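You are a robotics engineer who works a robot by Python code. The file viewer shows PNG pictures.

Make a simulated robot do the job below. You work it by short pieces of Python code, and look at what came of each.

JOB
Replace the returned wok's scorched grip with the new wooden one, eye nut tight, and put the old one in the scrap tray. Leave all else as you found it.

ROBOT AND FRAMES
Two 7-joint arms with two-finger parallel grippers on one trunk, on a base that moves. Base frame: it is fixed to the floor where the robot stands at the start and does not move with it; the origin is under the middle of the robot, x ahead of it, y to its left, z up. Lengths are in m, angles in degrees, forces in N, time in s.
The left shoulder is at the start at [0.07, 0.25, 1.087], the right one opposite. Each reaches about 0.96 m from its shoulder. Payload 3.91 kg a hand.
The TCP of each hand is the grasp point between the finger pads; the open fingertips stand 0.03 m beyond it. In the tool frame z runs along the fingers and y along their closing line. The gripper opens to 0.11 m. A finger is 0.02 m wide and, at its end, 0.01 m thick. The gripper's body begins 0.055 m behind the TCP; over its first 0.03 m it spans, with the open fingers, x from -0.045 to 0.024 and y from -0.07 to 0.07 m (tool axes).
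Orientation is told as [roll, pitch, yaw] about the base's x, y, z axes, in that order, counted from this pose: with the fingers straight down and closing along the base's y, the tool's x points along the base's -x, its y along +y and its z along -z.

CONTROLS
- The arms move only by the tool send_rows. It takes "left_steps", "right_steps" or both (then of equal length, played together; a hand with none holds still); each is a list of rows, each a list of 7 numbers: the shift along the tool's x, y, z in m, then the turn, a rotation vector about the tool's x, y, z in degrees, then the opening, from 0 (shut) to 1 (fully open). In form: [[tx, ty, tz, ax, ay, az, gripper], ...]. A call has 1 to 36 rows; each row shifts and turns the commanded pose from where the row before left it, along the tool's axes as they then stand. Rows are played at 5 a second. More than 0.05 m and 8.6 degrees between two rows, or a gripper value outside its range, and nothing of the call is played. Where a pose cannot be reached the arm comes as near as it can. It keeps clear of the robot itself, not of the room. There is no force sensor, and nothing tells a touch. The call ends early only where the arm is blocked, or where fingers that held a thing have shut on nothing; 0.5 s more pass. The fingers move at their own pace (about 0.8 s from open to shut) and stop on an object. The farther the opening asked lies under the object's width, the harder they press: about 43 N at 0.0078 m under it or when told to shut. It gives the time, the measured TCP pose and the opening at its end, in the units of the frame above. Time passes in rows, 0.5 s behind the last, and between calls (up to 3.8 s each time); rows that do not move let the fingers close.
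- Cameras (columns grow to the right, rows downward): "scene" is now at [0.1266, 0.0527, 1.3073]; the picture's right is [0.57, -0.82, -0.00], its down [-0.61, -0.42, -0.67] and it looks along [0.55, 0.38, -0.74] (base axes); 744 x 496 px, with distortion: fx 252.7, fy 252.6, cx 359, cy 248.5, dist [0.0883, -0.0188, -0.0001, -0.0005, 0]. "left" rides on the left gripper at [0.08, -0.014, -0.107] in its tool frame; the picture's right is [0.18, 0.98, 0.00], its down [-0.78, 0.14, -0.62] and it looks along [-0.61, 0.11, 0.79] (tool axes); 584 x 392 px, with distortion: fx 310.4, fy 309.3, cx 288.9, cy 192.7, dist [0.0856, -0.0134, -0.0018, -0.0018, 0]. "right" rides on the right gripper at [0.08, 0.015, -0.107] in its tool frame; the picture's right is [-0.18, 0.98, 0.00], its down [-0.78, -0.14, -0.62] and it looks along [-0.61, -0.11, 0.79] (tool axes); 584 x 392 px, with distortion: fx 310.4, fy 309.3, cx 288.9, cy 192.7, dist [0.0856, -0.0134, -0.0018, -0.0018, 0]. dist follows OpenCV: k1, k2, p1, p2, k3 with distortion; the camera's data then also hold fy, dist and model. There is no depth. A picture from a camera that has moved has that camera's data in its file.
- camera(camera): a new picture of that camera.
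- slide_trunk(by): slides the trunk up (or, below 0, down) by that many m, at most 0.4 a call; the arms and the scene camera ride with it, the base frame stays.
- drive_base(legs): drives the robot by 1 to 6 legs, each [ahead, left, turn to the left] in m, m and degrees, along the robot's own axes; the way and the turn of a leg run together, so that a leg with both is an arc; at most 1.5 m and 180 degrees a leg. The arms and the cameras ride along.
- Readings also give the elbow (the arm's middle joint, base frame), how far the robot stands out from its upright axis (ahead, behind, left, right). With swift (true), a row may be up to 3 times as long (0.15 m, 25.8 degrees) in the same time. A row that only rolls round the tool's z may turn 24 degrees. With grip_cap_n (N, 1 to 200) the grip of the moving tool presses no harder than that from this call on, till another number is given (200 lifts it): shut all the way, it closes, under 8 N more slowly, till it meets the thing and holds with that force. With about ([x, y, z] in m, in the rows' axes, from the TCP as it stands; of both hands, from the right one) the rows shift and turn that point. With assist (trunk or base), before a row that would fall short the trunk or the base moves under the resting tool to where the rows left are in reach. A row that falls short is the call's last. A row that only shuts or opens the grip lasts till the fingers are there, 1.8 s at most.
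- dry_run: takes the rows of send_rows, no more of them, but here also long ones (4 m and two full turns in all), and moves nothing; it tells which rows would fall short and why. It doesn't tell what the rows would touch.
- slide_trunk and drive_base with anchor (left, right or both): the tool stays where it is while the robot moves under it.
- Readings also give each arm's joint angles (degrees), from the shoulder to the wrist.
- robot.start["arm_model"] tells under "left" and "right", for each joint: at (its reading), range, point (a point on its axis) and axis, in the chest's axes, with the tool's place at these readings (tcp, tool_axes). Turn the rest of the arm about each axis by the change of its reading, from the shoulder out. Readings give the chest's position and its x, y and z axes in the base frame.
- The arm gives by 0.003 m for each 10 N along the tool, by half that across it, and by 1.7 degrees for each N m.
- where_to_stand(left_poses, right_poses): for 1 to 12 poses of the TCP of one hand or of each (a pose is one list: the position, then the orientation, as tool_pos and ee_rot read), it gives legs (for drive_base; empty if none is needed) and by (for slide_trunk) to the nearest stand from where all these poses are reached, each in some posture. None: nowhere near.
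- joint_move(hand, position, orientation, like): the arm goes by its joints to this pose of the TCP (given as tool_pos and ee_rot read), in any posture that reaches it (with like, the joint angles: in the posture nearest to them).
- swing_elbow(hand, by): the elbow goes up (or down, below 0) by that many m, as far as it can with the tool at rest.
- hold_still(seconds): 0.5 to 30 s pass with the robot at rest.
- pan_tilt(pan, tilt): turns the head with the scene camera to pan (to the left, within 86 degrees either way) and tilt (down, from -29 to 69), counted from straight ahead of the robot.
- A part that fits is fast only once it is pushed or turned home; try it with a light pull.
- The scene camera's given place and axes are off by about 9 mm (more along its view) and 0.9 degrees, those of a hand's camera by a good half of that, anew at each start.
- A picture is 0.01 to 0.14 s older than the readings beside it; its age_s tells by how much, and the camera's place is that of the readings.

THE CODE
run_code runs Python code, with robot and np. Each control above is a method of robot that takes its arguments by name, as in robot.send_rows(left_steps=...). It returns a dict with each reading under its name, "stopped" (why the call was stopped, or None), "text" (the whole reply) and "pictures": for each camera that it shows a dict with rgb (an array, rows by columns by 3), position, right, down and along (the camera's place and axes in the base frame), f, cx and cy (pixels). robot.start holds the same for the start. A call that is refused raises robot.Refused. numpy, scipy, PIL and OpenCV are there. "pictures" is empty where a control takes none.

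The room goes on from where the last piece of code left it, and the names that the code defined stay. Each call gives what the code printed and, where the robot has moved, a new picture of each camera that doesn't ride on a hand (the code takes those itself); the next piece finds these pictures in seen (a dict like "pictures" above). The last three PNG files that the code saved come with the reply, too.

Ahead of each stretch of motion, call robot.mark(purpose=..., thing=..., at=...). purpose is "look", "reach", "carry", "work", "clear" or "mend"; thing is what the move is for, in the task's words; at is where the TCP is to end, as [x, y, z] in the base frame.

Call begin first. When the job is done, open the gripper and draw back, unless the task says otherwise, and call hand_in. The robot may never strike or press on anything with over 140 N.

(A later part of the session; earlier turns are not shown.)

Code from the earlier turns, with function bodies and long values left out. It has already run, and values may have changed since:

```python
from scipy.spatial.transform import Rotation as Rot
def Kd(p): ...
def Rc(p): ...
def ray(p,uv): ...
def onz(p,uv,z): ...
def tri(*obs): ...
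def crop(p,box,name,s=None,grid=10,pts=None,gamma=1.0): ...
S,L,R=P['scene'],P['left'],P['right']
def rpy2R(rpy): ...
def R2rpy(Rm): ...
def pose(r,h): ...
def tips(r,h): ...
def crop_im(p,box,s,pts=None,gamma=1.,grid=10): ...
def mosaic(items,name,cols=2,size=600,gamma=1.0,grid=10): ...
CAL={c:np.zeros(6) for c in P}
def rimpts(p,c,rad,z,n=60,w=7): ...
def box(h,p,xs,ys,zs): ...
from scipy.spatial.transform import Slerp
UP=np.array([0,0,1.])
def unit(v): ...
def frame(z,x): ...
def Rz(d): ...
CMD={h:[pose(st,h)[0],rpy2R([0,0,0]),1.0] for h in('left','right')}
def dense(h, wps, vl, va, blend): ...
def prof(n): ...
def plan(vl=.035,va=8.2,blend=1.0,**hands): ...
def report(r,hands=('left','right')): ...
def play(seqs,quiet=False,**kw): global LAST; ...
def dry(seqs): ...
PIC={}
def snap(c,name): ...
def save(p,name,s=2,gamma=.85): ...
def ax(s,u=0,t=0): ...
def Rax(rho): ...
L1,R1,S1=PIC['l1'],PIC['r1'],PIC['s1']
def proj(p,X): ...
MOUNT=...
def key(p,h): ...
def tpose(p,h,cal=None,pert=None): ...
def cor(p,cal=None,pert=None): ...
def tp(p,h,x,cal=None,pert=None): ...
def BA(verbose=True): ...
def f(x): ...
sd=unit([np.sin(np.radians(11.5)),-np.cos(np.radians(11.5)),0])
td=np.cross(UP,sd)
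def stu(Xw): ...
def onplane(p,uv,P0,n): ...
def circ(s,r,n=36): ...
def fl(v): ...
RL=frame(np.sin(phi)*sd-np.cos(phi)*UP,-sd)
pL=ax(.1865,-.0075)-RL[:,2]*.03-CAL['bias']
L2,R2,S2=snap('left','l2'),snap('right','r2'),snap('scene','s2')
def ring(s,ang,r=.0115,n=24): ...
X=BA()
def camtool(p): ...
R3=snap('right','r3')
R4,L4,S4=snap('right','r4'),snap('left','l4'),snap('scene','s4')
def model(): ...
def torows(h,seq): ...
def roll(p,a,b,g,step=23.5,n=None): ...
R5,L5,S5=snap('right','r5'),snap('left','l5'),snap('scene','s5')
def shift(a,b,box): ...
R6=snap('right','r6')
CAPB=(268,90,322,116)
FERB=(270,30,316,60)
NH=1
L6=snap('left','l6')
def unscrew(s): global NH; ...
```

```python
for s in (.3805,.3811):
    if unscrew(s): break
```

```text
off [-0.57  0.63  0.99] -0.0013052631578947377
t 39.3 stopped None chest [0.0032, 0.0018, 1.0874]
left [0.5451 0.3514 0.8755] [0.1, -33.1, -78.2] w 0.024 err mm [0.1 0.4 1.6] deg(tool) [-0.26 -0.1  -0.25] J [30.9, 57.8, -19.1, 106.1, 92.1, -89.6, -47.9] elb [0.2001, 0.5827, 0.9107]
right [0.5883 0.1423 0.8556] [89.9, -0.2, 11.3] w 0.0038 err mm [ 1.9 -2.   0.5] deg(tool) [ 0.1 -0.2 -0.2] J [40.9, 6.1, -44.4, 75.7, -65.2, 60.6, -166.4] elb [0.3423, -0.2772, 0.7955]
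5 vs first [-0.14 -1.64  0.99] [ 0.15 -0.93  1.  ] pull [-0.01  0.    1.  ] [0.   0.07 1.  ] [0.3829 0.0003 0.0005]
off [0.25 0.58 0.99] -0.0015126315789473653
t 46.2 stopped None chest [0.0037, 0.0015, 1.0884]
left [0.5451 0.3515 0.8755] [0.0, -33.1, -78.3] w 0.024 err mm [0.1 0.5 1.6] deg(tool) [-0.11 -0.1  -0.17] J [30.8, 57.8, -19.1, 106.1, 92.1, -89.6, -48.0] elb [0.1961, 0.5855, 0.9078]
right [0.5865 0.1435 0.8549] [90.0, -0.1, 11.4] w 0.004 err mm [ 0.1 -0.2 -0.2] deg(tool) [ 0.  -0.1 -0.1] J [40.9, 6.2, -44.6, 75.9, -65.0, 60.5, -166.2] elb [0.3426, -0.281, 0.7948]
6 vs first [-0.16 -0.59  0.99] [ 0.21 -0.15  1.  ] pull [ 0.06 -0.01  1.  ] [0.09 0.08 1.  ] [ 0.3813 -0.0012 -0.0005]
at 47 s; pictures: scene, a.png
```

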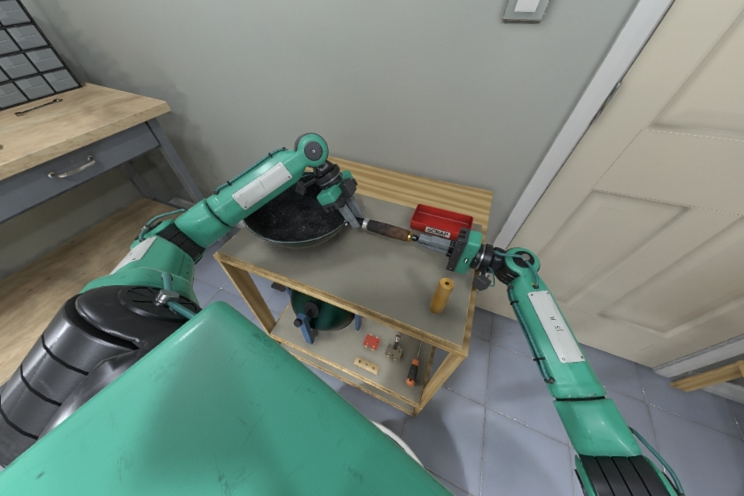

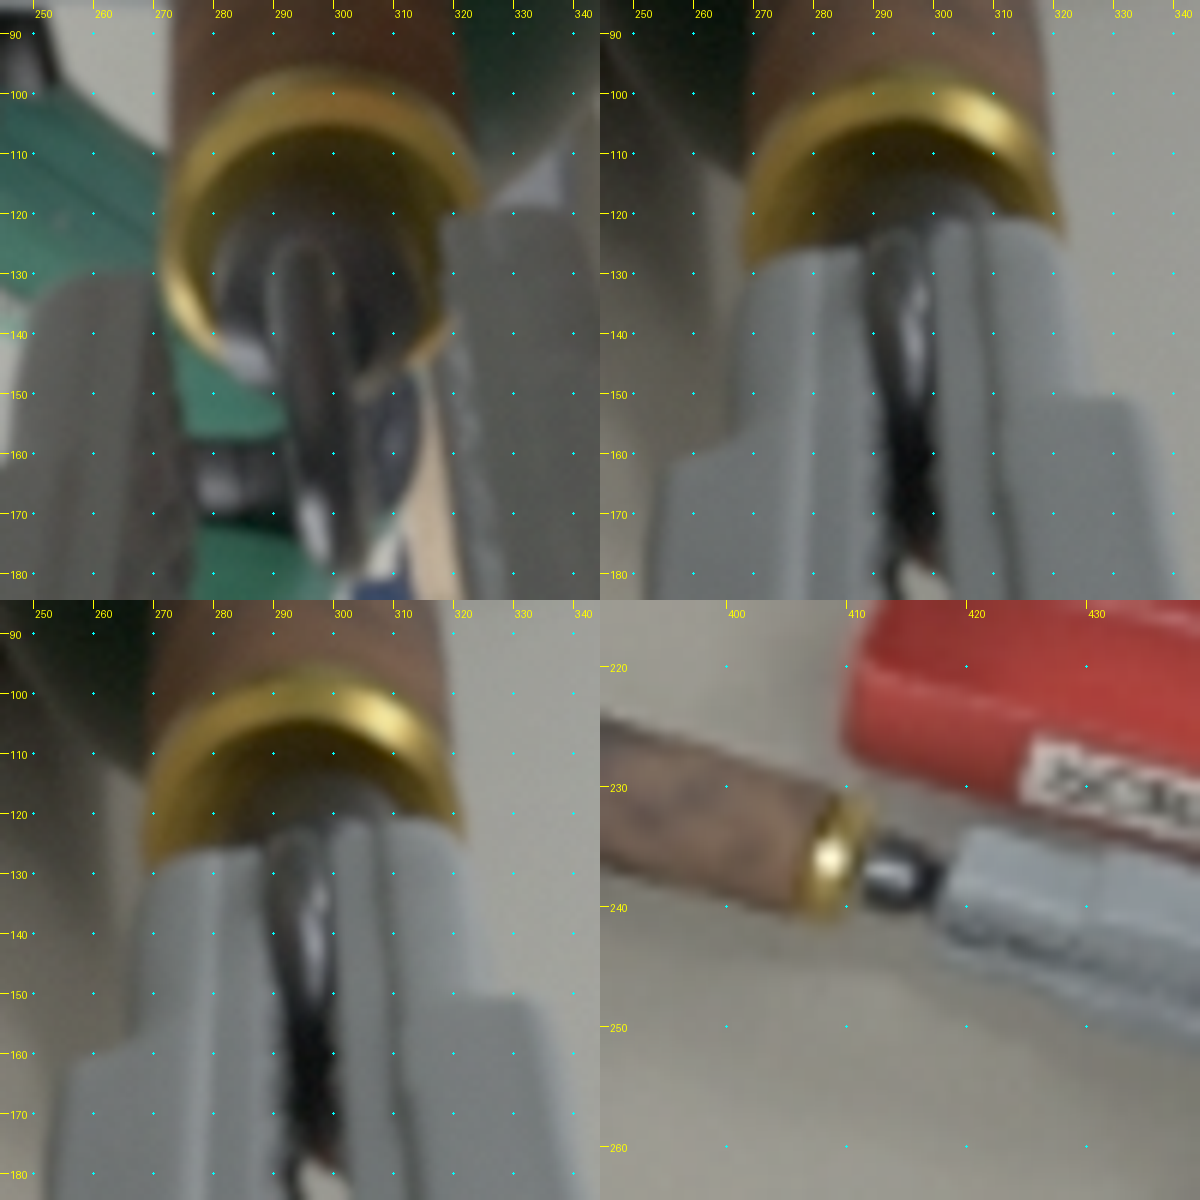

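```python
for s in (.3816,.3821):
    if unscrew(s): break
```

```text
off [0.54 0.54 0.99] -0.0016863157894736812
t 52.5 stopped None chest [0.0037, 0.0015, 1.0871]
left [0.5452 0.3515 0.8756] [0.1, -33.2, -78.2] w 0.024 err mm [0.2 0.5 1.7] deg(tool) [-0.26 -0.2  -0.25] J [30.9, 57.8, -19.1, 106.1, 92.1, -89.6, -47.9] elb [0.2013, 0.5857, 0.9076]
right [0.5884 0.1434 0.8547] [90.0, 0.1, 11.5] w 0.0042 err mm [ 2.1  0.2 -0.4] deg(tool) [ 0.  -0.   0.1] J [40.6, 5.8, -43.8, 75.8, -65.8, 61.1, -165.8] elb [0.3415, -0.2774, 0.7949]
7 vs first [-0.09 -0.74  1.  ] [0.18 0.04 1.  ] pull [ 0.05 -0.01  1.  ] [ 0.22 -0.1   1.  ] [ 0.3817  0.0006 -0.0002]
off [ 0.64 -0.03  0.99] -0.0015810526315789446
t 58.8 stopped None chest [0.0046, 0.0014, 1.0876]
left [0.5453 0.3516 0.8756] [0.0, -33.2, -78.1] w 0.024 err mm [0.3 0.6 1.7] deg(tool) [-0.22 -0.2  -0.34] J [30.9, 57.8, -19.1, 106.1, 92.1, -89.6, -47.9] elb [0.198, 0.5858, 0.9099]
right [0.5872 0.1413 0.8559] [89.9, 0.1, 11.4] w 0.0037 err mm [ 0.7 -1.4  0.8] deg(tool) [ 0.1 -0.1  0.1] J [40.5, 5.9, -43.6, 75.9, -66.0, 61.3, -165.5] elb [0.3431, -0.2724, 0.7925]
8 vs first [-0.18 -1.56  0.99] [ 0.74 -0.15  0.99] pull [ 0.02 -0.02  1.  ] [-0.04  0.09  1.  ] [ 0.3837 -0.0008  0.0007]
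at 59 s; pictures: scene, a.png
```

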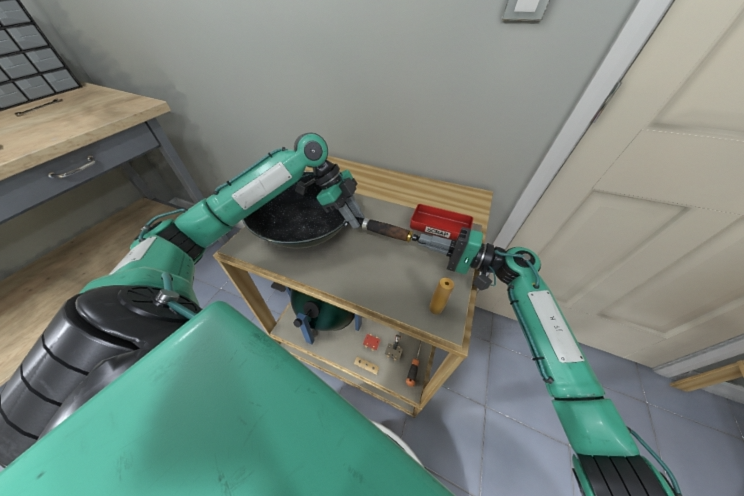

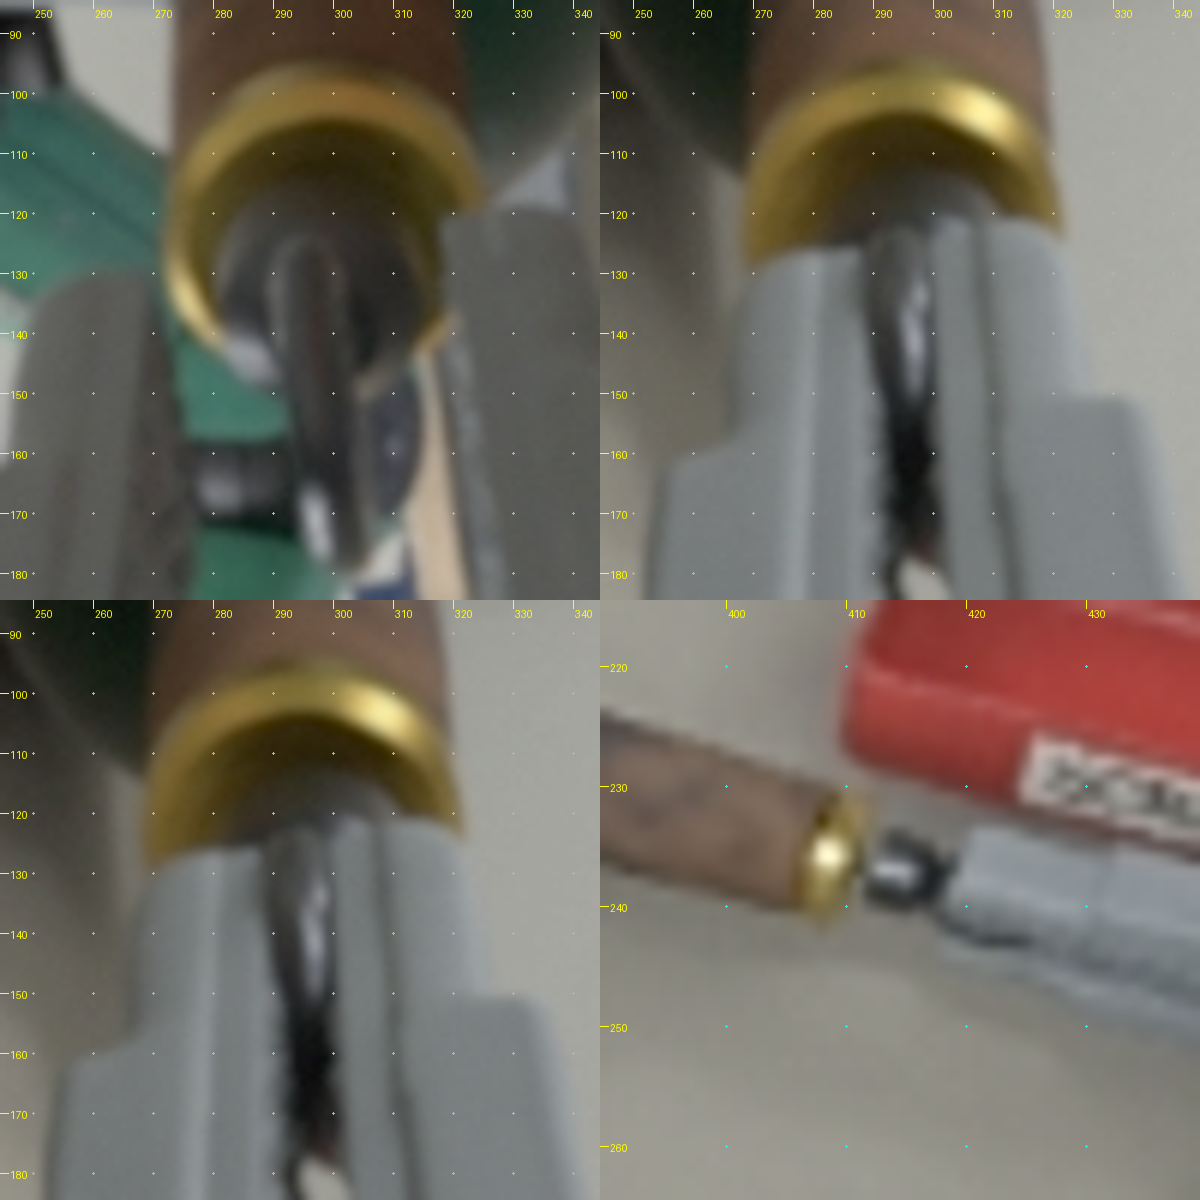

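```python
for s in (.3826,.3831):
    if unscrew(s): break
```

```text
off [ 0.19 -0.38  0.99] -0.0015915789473684183
t 65.1 stopped None chest [0.0038, 0.0029, 1.0864]
left [0.5451 0.3515 0.8755] [0.1, -33.1, -78.3] w 0.024 err mm [0.1 0.5 1.6] deg(tool) [-0.21 -0.1  -0.17] J [31.0, 57.8, -19.1, 106.1, 92.1, -89.7, -47.9] elb [0.2, 0.5833, 0.9087]
right [0.5871 0.1427 0.8547] [90.0, -0.2, 11.5] w 0.0039 err mm [ 0.5  0.5 -0.4] deg(tool) [ 0.  -0.  -0.2] J [40.7, 5.9, -43.9, 75.7, -65.6, 61.2, -166.1] elb [0.3436, -0.2777, 0.7943]
9 vs first [ 0.7  -1.22  0.99] [0.51 0.32 0.99] pull [-1.36 -1.76  0.99] [-1.03 -0.67  0.99] [ 0.3857 -0.0005 -0.    ]
at 66 s; pictures: scene, a.png
```

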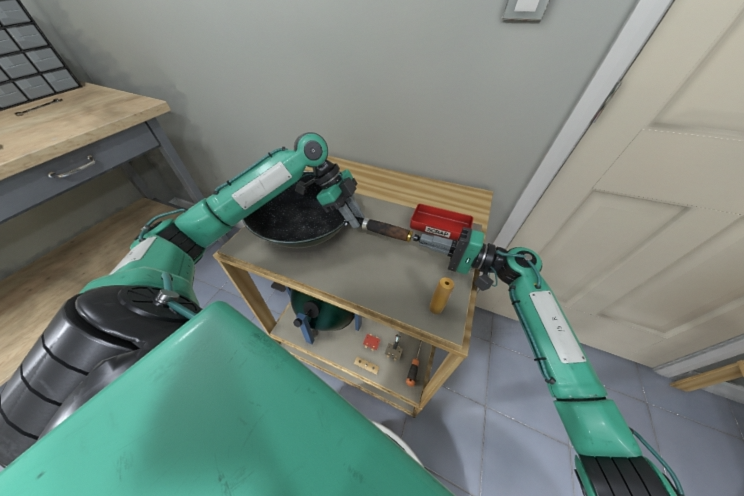

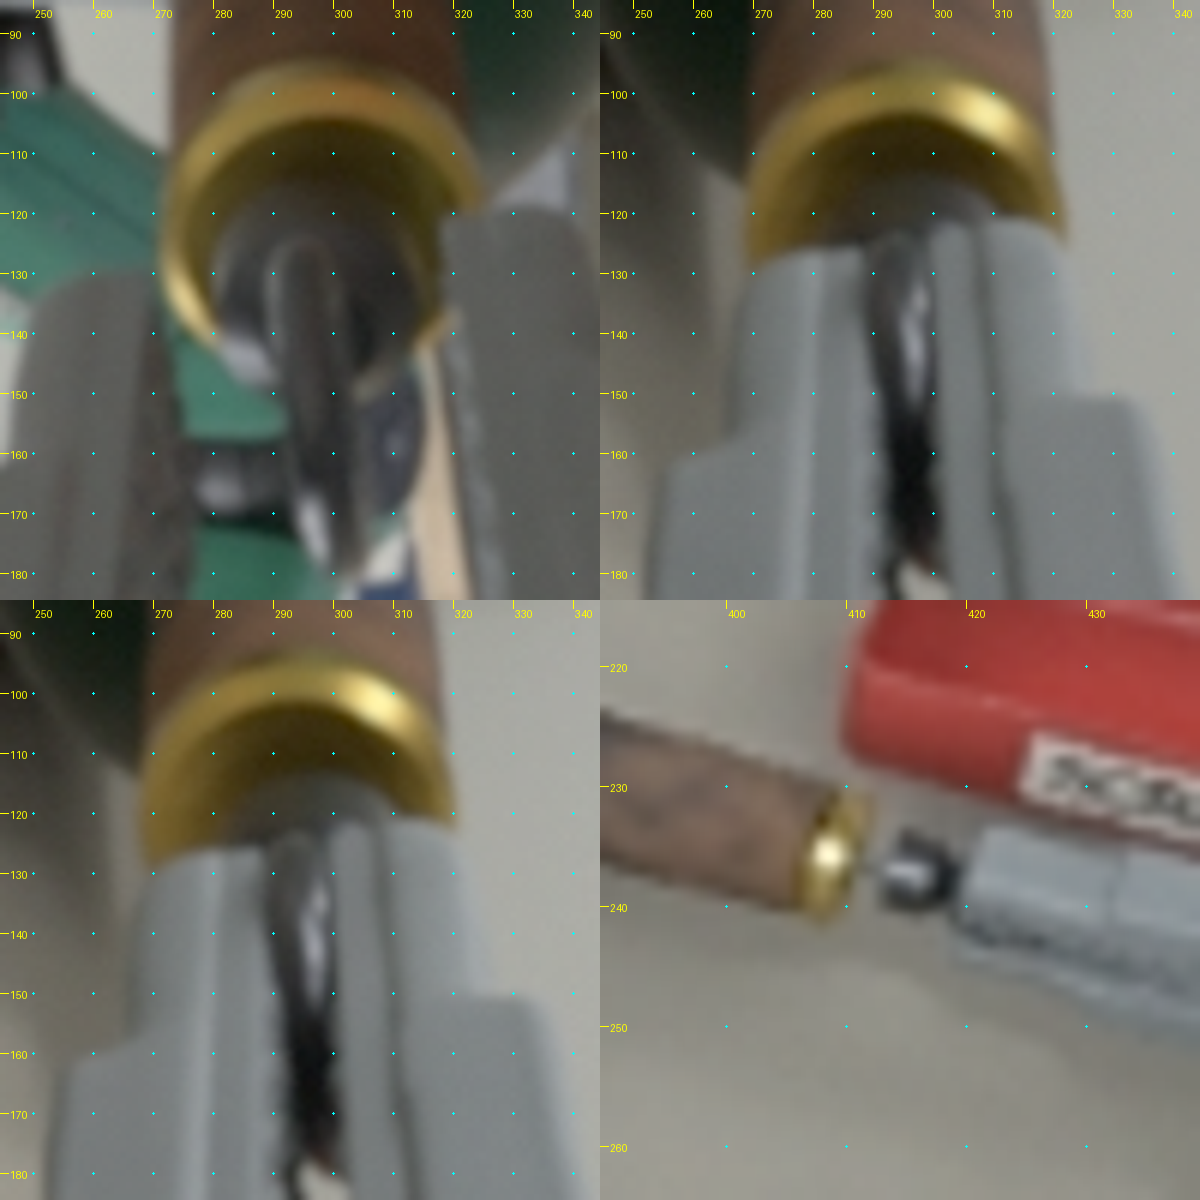

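```python
NUTFREE=list(CMD['right']); print(stu(NUTFREE[0]))
robot.mark(purpose='carry',thing='eye nut',at=fl(ax(.27,-.033,-.13)))
r=play(plan(vl=.012,right=[(NUTFREE[0]+sd*.035,None,0.)]))
R7,S7,L7=snap('right','r7'),snap('scene','s7'),snap('left','l7')
def onvert(p,uv,xy):
    o,v=ray(cor(p),uv); t=(np.array(xy)[:2]-o[:2])@v[:2]/(v[:2]@v[:2]); return o+t*v
print(onvert(L1,(180.3,150),X['hole']),onvert(S,(436,308.7),X['hole']))
print('tray base corner',tri((cor(S),(410,227))  ,(cor(R1),(436,170)),(cor(L1),(374,133)),(cor(R),(469,91))))
print('table corner',tri((cor(S),(469,352)),(cor(L1),(146,161))))
def vc(c,z,r,n=24): return np.array([[c[0]+r*np.cos(a),c[1]+r*np.sin(a),z] for a in np.linspace(0,2*np.pi,n,endpoint=False)])
M=np.vstack([vc(X['hole'],.775,.0145),vc(X['hole'],.8833,.0145)])
mosaic([(R7,(245,55,345,155)),(S7,(390,215,450,275)),(S,(415,270,465,320),proj(cor(S),M)),(L1,(155,130,205,180),proj(cor(L1),M))],'a.png',gamma=.7)
```

```text
[ 0.3856 -0.0011  0.    ]
t 67.2 stopped None chest [0.0038, 0.0028, 1.0864]
left [0.5449 0.3515 0.8756] [0.1, -33.2, -78.5] w 0.024 err mm [-0.1  0.5  1.7] deg(tool) [-0.1 -0.2 -0. ] J [31.0, 57.8, -19.1, 106.1, 92.2, -89.7, -48.0] elb [0.2, 0.5833, 0.9087]
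right [0.5966 0.1053 0.8574] [90.0, 0.0, 11.6] w 0.0039 err mm [2.4 0.4 2.3] deg(tool) [ 0.   0.1 -0. ] J [40.4, 9.3, -42.0, 76.8, -63.7, 63.9, -166.2] elb [0.339, -0.3009, 0.7936]
[0.4731 0.0619 0.7772] [0.4714 0.0594 0.7768]
tray base corner (array([0.6832, 0.2362, 0.7793]), [0.0014, 0.0004, 0.0019, 0.001])
table corner (array([ 0.4211, -0.0349,  0.7695]), [0.0009, 0.0009])
at 67 s; pictures: scene, a.png
```

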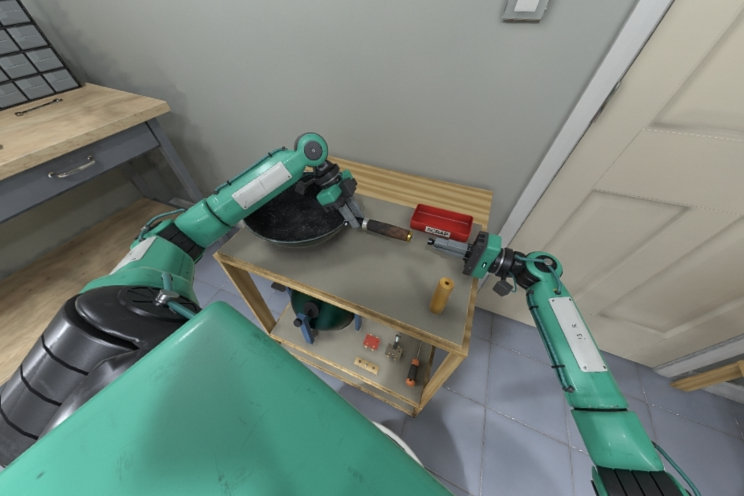

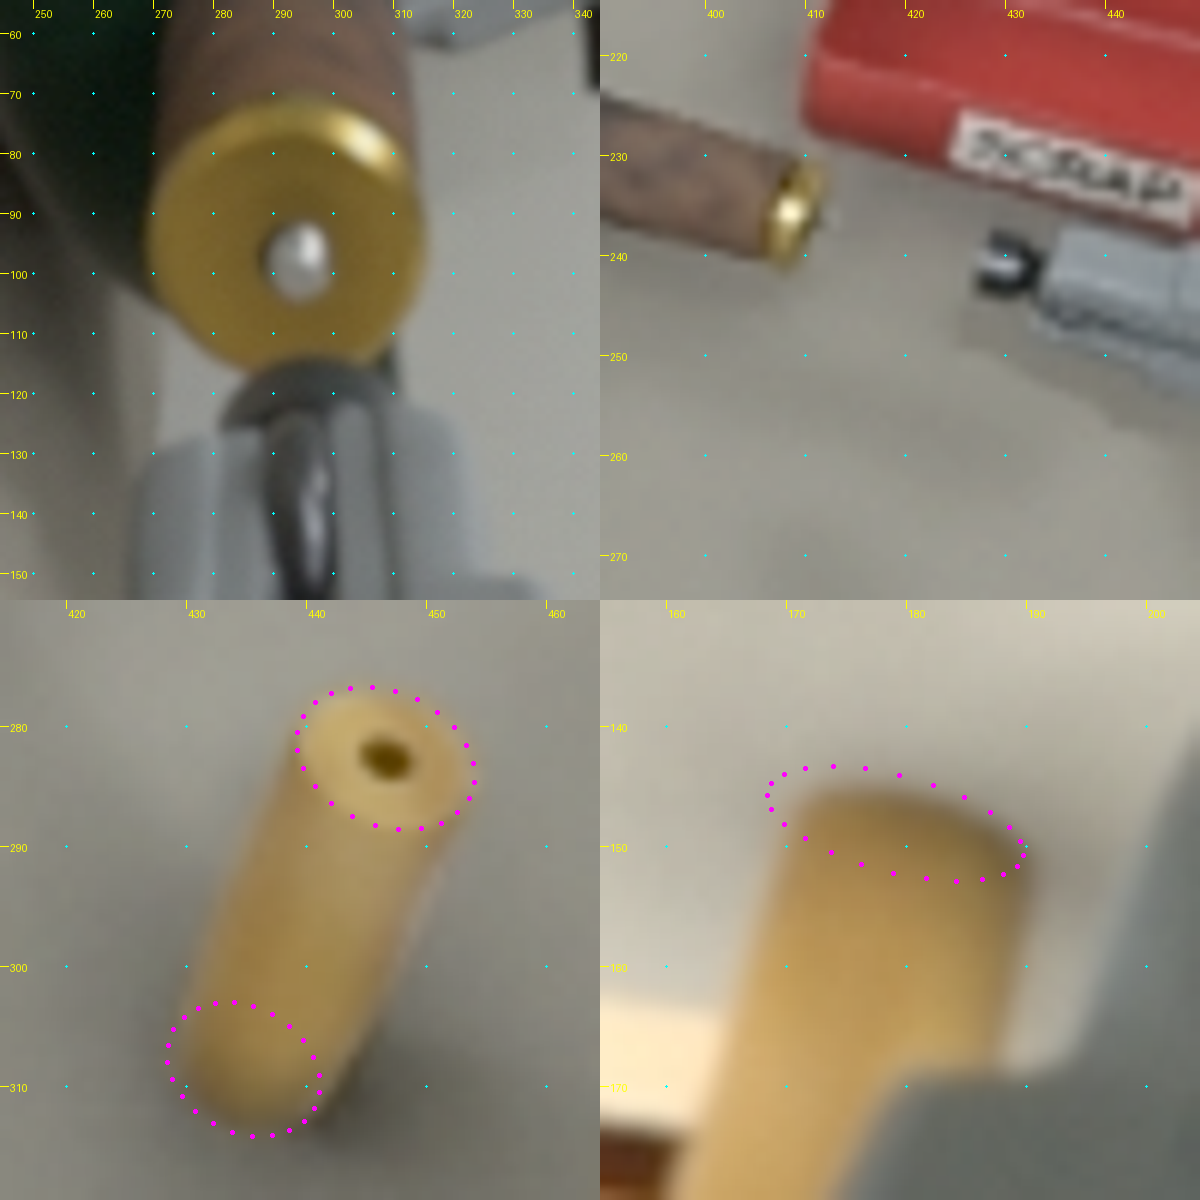

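```python
ZT=.776
def boxpts(xs,ys,zs,d=.008):
    g=[np.linspace(a,b,max(2,int(np.ceil((b-a)/d))+1)) for a,b in (xs,ys,zs)]
    return np.array(np.meshgrid(*g)).reshape(3,-1).T
def cylpts(r,z0,z1): return np.array([[r*np.cos(a),r*np.sin(a),z] for a in np.linspace(0,6.28,20) for z in np.linspace(z0,z1,max(2,int((z1-z0)/.008)))])
def hull(w,h='right'):
    sg=1 if h=='right' else -1; w=w/2
    return np.vstack([boxpts((-.01,.01),(w,w+.011),(0,.03)),boxpts((-.01,.01),(-w-.011,-w),(0,.03)),boxpts((-.011,.011),(w,w+.016),(-.06,0)),boxpts((-.011,.011),(-w-.016,-w),(-.06,0)),
      boxpts((-.024,.024),(-.058,.058),(-.105,-.055)),boxpts((-.045,-.024),(-.018,.018),(-.1,-.06)),boxpts((.066,.106),(sg*.015-.016,sg*.015+.016),(-.135,-.095)),cylpts(.042,-.16,-.105),cylpts(.055,-.24,-.16)])
def dcyl(Pn,a,b,r):
    L_=np.linalg.norm(b-a); e=(b-a)/L_; h=(Pn-a)@e; rad=np.linalg.norm(Pn-a-np.outer(h,e),axis=1)-r; hh=np.maximum(-h,h-L_)
    return (np.hypot(np.maximum(rad,0),np.maximum(hh,0))+np.minimum(np.maximum(rad,hh),0)).min()
def tb(s,t,z): q=ax(s,0,t); q[2]=z; return q
from scipy.spatial import cKDTree
LT=cKDTree(pL+hull(.024,'left')@RL.T)
NG=X['hole'].copy()
OB={'table':lambda Q:(Q[:,2].min()-ZT),'new':lambda Q:dcyl(Q,np.array([NG[0],NG[1],ZT]),NG,.016),'handle':lambda Q:dcyl(Q,ax(.16),ax(.337),.017),
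    'wok':lambda Q:dcyl(Q,tb(0,0,ZT),tb(0,0,.864),.161),'left':lambda Q:LT.query(Q)[0].min()}
def clear(seq,held=None,w=None):
    out={}
    for p,Rm,g in seq:
        H=hull(g*.11 if w is None else w)
        if held is not None: H=np.vstack([H,held])
        Q=p+H@Rm.T
        for k,f_ in OB.items(): out[k]=min(out.get(k,9),round(float(f_(Q)),3))
    print(out)
RD=frame(-UP,-td)
def mid(A,B,u): return Slerp([0,1],Rot.from_matrix([A,B]))(u).as_matrix()
NUTP=tb(.275,-.125,ZT+.0465)
pl=plan(right=[(ax(.375,.045,-.035),mid(Rax(-90),RD,.5),0.),(NUTP+UP*.035,RD,0.),(NUTP+UP*.005,RD,0.,.015)])
clear(pl['right'],cylpts(.009,.03,.047)); dry(pl)
```

```text
{'table': 0.004, 'new': 0.037, 'handle': 0.009, 'wok': 0.081, 'left': 0.071}
15 every row is in reach
at 67 s; pictures: scene
```

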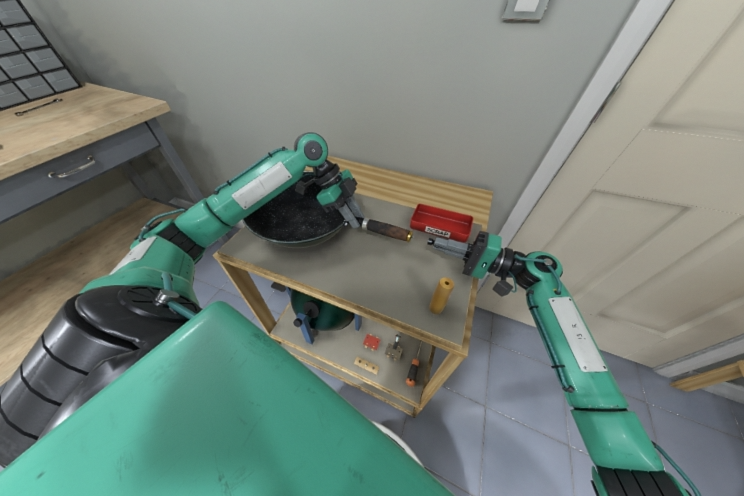

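```python
NUTP=tb(.285,-.13,ZT+.0465)
pl=plan(right=[(ax(.388,.05,-.05),mid(Rax(-90),RD,.5),0.),(NUTP+UP*.04,RD,0.),(NUTP+UP*.012,RD,0.,.015)])
clear(pl['right'],cylpts(.009,.03,.047))
robot.mark(purpose='carry',thing='eye nut',at=fl(NUTP))
r=play(pl)
R8,S8=snap('right','r8'),snap('scene','s8'); save(R8,'a.png')
```

```text
{'table': 0.011, 'new': 0.031, 'handle': 0.022, 'wok': 0.093, 'left': 0.082}
t 70.7 stopped None chest [0.0044, 0.0028, 1.0869]
left [0.5449 0.3515 0.8756] [0.1, -33.3, -78.5] w 0.024 err mm [-0.1  0.5  1.7] deg(tool) [-0.1 -0.3 -0. ] J [31.1, 57.7, -19.2, 106.1, 92.1, -89.8, -47.9] elb [0.2, 0.5833, 0.9087]
right [0.4405 0.2135 0.8352] [-0.1, 0.0, 11.4] w 0.0039 err mm [-0.3  1.4  0.7] deg(tool) [0.1 0.  0.1] J [78.2, -10.2, -87.6, 85.7, -102.2, 93.4, -96.1] elb [0.452, -0.1577, 1.0088]
at 71 s; pictures: scene, a.png
```

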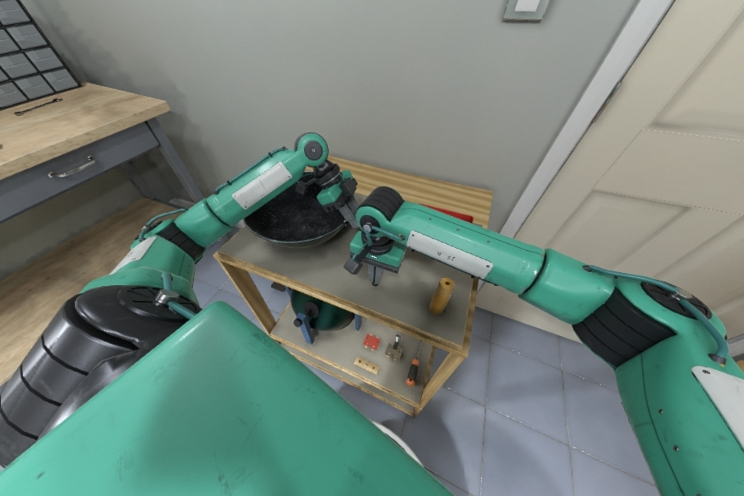

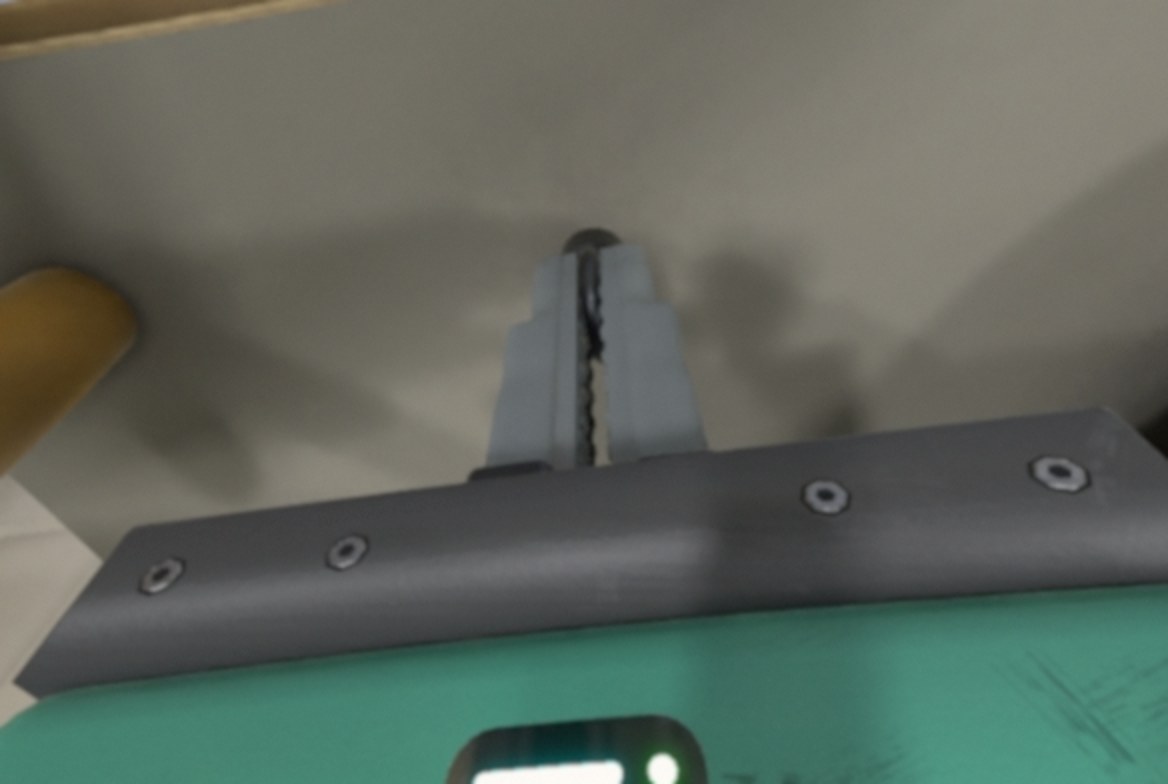

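```python
print(tri((cor(R8),(40,158)),(cor(S),(436,308.7)),(cor(L1),(180.3,150))))
r=play({'right':[(NUTP+UP*z,RD,0.) for z in (.007,.003,.0005,-.001)]})
R9,S9=snap('right','r9'),snap('scene','s9')
NB=(20,125,80,185)
q=np.array([NG[0],NG[1]+.01,ZT]); k=(proj(cor(R8),q+UP*.013)-proj(cor(R8),q))[0]
print(shift(R8,R9,(40,135,80,185)),k)
mosaic([(R8,(0,110,100,210),proj(cor(R8),vc(NG,ZT,.0138))),(R9,(0,110,100,210),proj(cor(R9),vc(NG,ZT,.0138))),(R9,(245,75,345,175)),(S9,(350,255,400,305))],'a.png',gamma=.7)
```

```text
(array([0.4731, 0.0604, 0.7751]), [0.0018, 0.001, 0.0013])
t 71.8 stopped None chest [0.0043, 0.0029, 1.0869]
left [0.5449 0.3515 0.8756] [0.1, -33.3, -78.5] w 0.024 err mm [-0.1  0.5  1.7] deg(tool) [-0.1 -0.3 -0. ] J [31.1, 57.7, -19.2, 106.1, 92.1, -89.8, -47.9] elb [0.2, 0.5833, 0.9087]
right [0.4416 0.2121 0.8222] [-0.1, 0.0, 11.4] w 0.0039 err mm [ 0.8 -0.   0.7] deg(tool) [0.1 0.  0.1] J [77.3, -10.1, -88.6, 85.4, -103.0, 92.4, -96.3] elb [0.4558, -0.1593, 1.0033]
[-11.81  12.57   0.99] [-14.1156  12.1464]
at 72 s; pictures: scene, a.png
```

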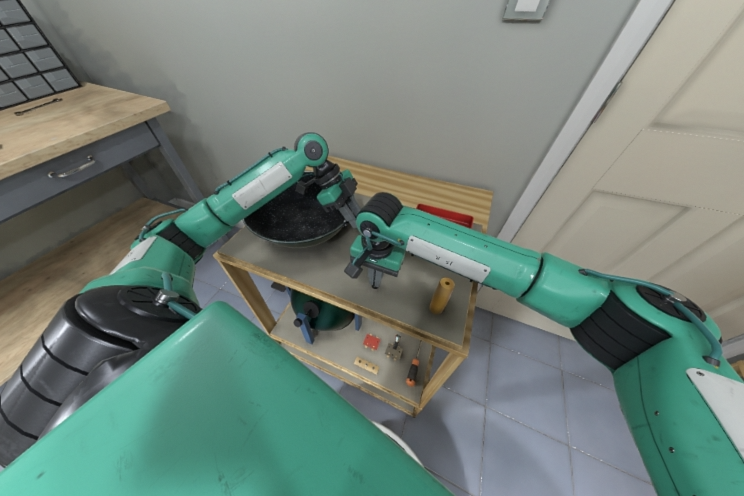

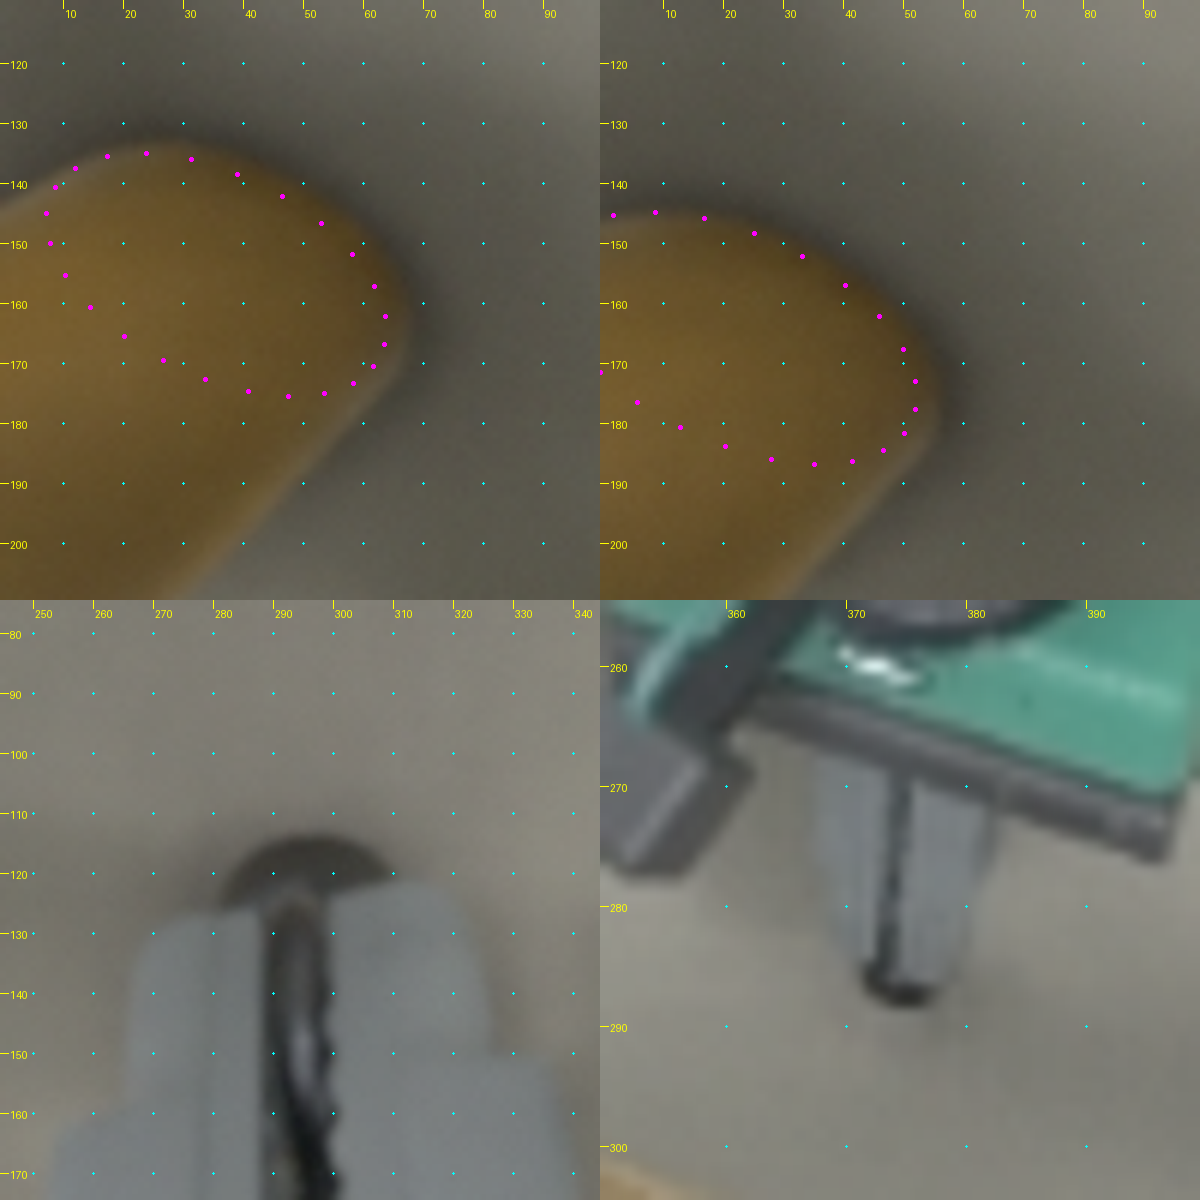

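```python
r=play({'right':[(NUTP+UP*z,RD,0.) for z in (-.0035,)]})
R10=snap('right','r10')
print(shift(R9,R10,(25,145,70,195)),k*2.5/13, shift(R9,R10,(280,110,312,135)))
mosaic([(R9,(245,75,345,175)),(R10,(245,75,345,175))],'a.png',gamma=.7)
```

```text
t 72.3 stopped None chest [0.0043, 0.0028, 1.087]
left [0.5449 0.3515 0.8756] [0.1, -33.3, -78.5] w 0.024 err mm [-0.1  0.5  1.7] deg(tool) [-0.1 -0.3 -0. ] J [31.1, 57.7, -19.2, 106.1, 92.1, -89.8, -47.9] elb [0.2, 0.5833, 0.9087]
right [0.4414 0.2115 0.8193] [-0.1, 0.0, 11.4] w 0.0039 err mm [ 0.6 -0.6  0.3] deg(tool) [0.1 0.  0.1] J [77.2, -10.1, -88.7, 85.3, -103.1, 92.3, -96.4] elb [0.451, -0.1582, 1.0]
[-2.62  1.66  0.99] [-2.7145  2.3358] [0.05 0.15 1.  ]
at 72 s; pictures: scene, a.png
```

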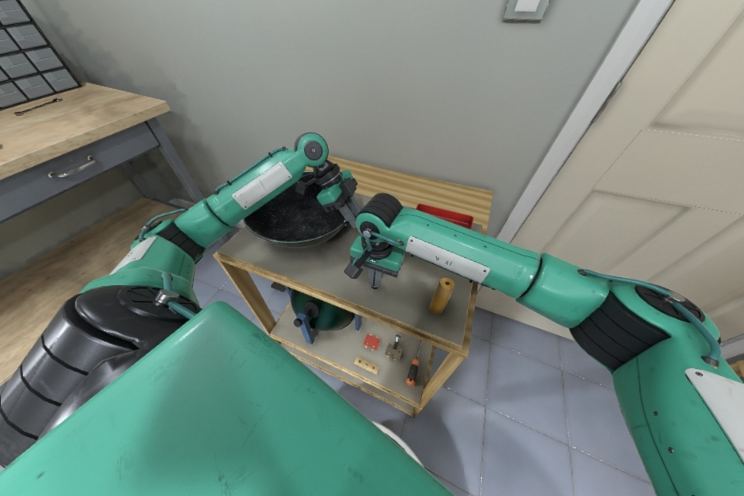

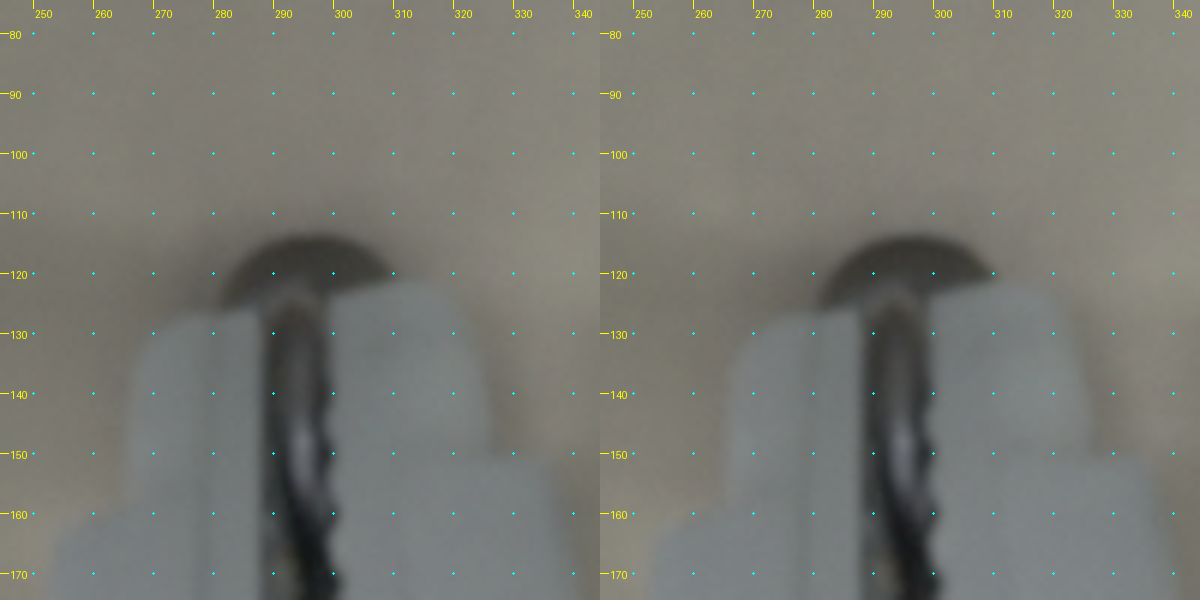

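```python
r=play({'right':[(NUTP+UP*z,RD,0.) for z in (-.0055,)]})
R11=snap('right','r11')
print(shift(R10,R11,(25,145,70,195)),k*2/13, shift(R10,R11,(280,110,312,135)),shift(R8,R9,(280,110,312,135)))
```

```text
t 72.6 stopped None chest [0.004, 0.0028, 1.087]
left [0.5449 0.3515 0.8756] [0.1, -33.3, -78.5] w 0.024 err mm [-0.1  0.5  1.7] deg(tool) [-0.1 -0.3 -0. ] J [31.1, 57.7, -19.2, 106.1, 92.1, -89.8, -47.9] elb [0.2, 0.5833, 0.9087]
right [0.4414 0.2114 0.8193] [0.0, 0.0, 11.4] w 0.0039 err mm [ 0.6 -0.7  2.3] deg(tool) [0.  0.  0.1] J [77.2, -10.1, -88.7, 85.3, -103.1, 92.2, -96.4] elb [0.451, -0.1582, 1.0]
[-0.45  0.19  1.  ] [-2.1716  1.8687] [ 0.01 -0.01  1.  ] [ 0.11 -0.65  0.98]
at 73 s; pictures: scene
```

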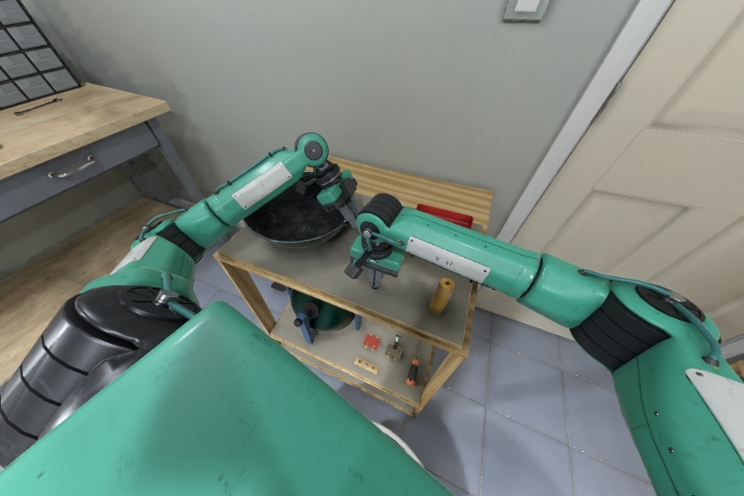

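```python
ZT=.7725; NUTP=NUTP-UP*.0035
robot.mark(purpose='clear',thing='eye nut',at=fl(NUTP+UP*.04))
r=play({'right':[(NUTP-UP*.0007,RD,.04),(NUTP,RD,.12),(NUTP,RD,.24)]})
R12=snap('right','r12')
mosaic([(R11,(245,85,345,185)),(R12,(245,85,345,185))],'a.png',gamma=.7)
CAPS=ax(.3785,-.0005,-.0013)
pl=plan(right=[(NUTP+UP*.045,RD,.3,.02),(ax(.385,.05,-.05),mid(RD,Rax(0),.55),.38),(ax(.395,.005,-.003),Rax(0),.38),(CAPS,Rax(0),.38,.015)])
OB['nut']=lambda Q:dcyl(Q,tb(.285,-.13,ZT),tb(.285,-.13,ZT+.041),.009)
clear(pl['right']); dry(pl)
```

```text
t 73.7 stopped None chest [0.0043, 0.0029, 1.0869]
left [0.5448 0.3515 0.8756] [0.1, -33.3, -78.6] w 0.024 err mm [-0.2  0.5  1.7] deg(tool) [-0.05 -0.3   0.08] J [31.1, 57.7, -19.2, 106.1, 92.1, -89.8, -47.9] elb [0.2, 0.5833, 0.9087]
right [0.4418 0.2109 0.8188] [-0.1, 0.1, 11.4] w 0.0259 err mm [ 1.  -1.2 -0.2] deg(tool) [0.1 0.1 0.1] J [77.1, -10.1, -88.8, 85.3, -103.0, 92.2, -96.5] elb [0.4528, -0.1601, 1.0013]
{'table': 0.024, 'new': 0.044, 'handle': 0.012, 'wok': 0.091, 'left': 0.082, 'nut': 0.005}
20 every row is in reach
at 74 s; pictures: scene, a.png
```

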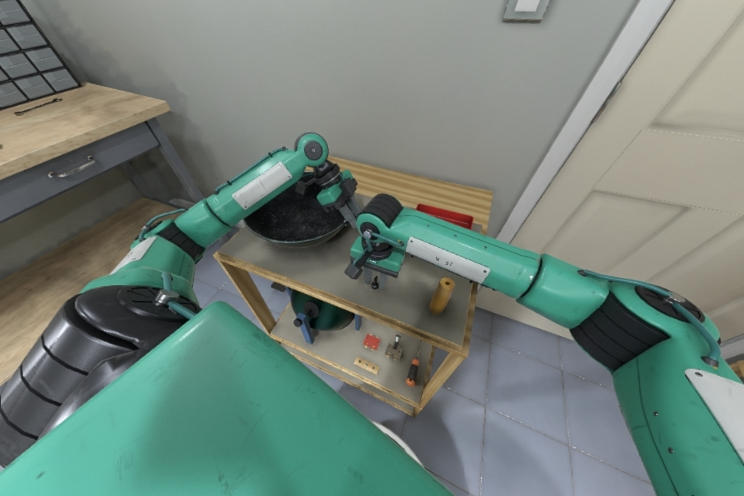

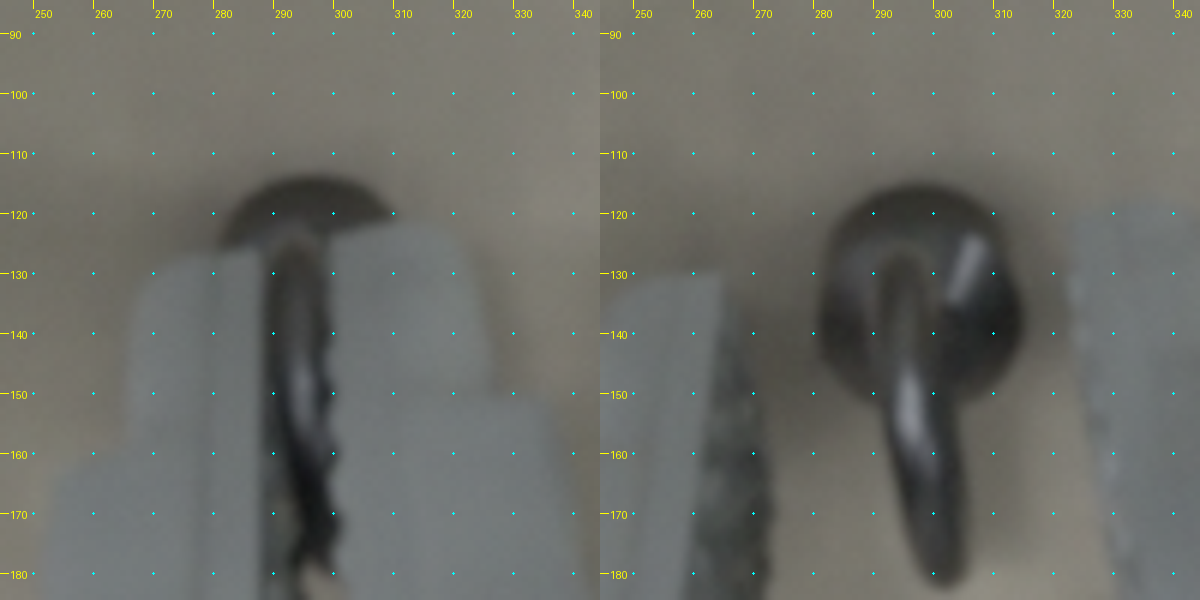

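```python
pl=plan(right=[(NUTP+UP*.055,RD,.36,.018),(ax(.385,.05,-.05),mid(RD,Rax(0),.55),.38),(ax(.395,.005,-.003),Rax(0),.38),(CAPS,Rax(0),.38,.015)])
clear(pl['right'])
robot.mark(purpose='reach',thing='brass end cap of the grip',at=fl(ax(.356)))
r=play(pl)
R13,S13,L13=snap('right','r13'),snap('scene','s13'),snap('left','l13')
def corc(p):
    c=p['cam']; e=CAL[c]; a,b=p['cmd'][c][:2]; o=a+b@MOUNT[c][0]; M=b@MOUNT[c][1]
    q=dict(p); q['position']=o+M@e[:3]; q['M']=M@Rot.from_rotvec(e[3:]).as_matrix(); q['right'],q['down'],q['along']=q['M'].T; return q
C0=ax(0,-.0003,-.0013)
Mo=np.vstack([circ(.198,.016),circ(.324,.0138),circ(.3315,.0138),circ(.3355,.003,12)])
mosaic([(R13,(245,65,345,165),proj(corc(R13),Mo)),(R7,(245,45,345,145),proj(corc(R7),Mo)),(S13,(390,215,440,265),proj(cor(S13),np.vstack([Mo,CMD['right'][0]+boxpts((-.01,.01),(-.031,-.021),(.03,.03),1)@Rax(0).T]))),(R13,(245,65,345,165))],'a.png',gamma=.7)
```

```text
{'table': 0.023, 'new': 0.045, 'handle': 0.012, 'wok': 0.091, 'left': 0.082, 'nut': 0.005}
t 78.3 stopped None chest [0.0052, 0.0012, 1.0862]
left [0.5448 0.3515 0.8756] [0.1, -33.1, -78.5] w 0.024 err mm [-0.2  0.5  1.7] deg(tool) [-0.1 -0.1 -0. ] J [31.0, 57.8, -19.2, 106.1, 92.2, -89.7, -48.0] elb [0.2, 0.5833, 0.9087]
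right [0.586  0.1463 0.8545] [-37.3, 89.9, -115.8] w 0.043 err mm [ 0.4  0.1 -0.1] deg(tool) [ 0.   -0.08  0.06] J [42.2, 7.1, -47.2, 75.7, -62.6, 58.7, -76.8] elb [0.3478, -0.2834, 0.802]
at 78 s; pictures: scene, a.png
```

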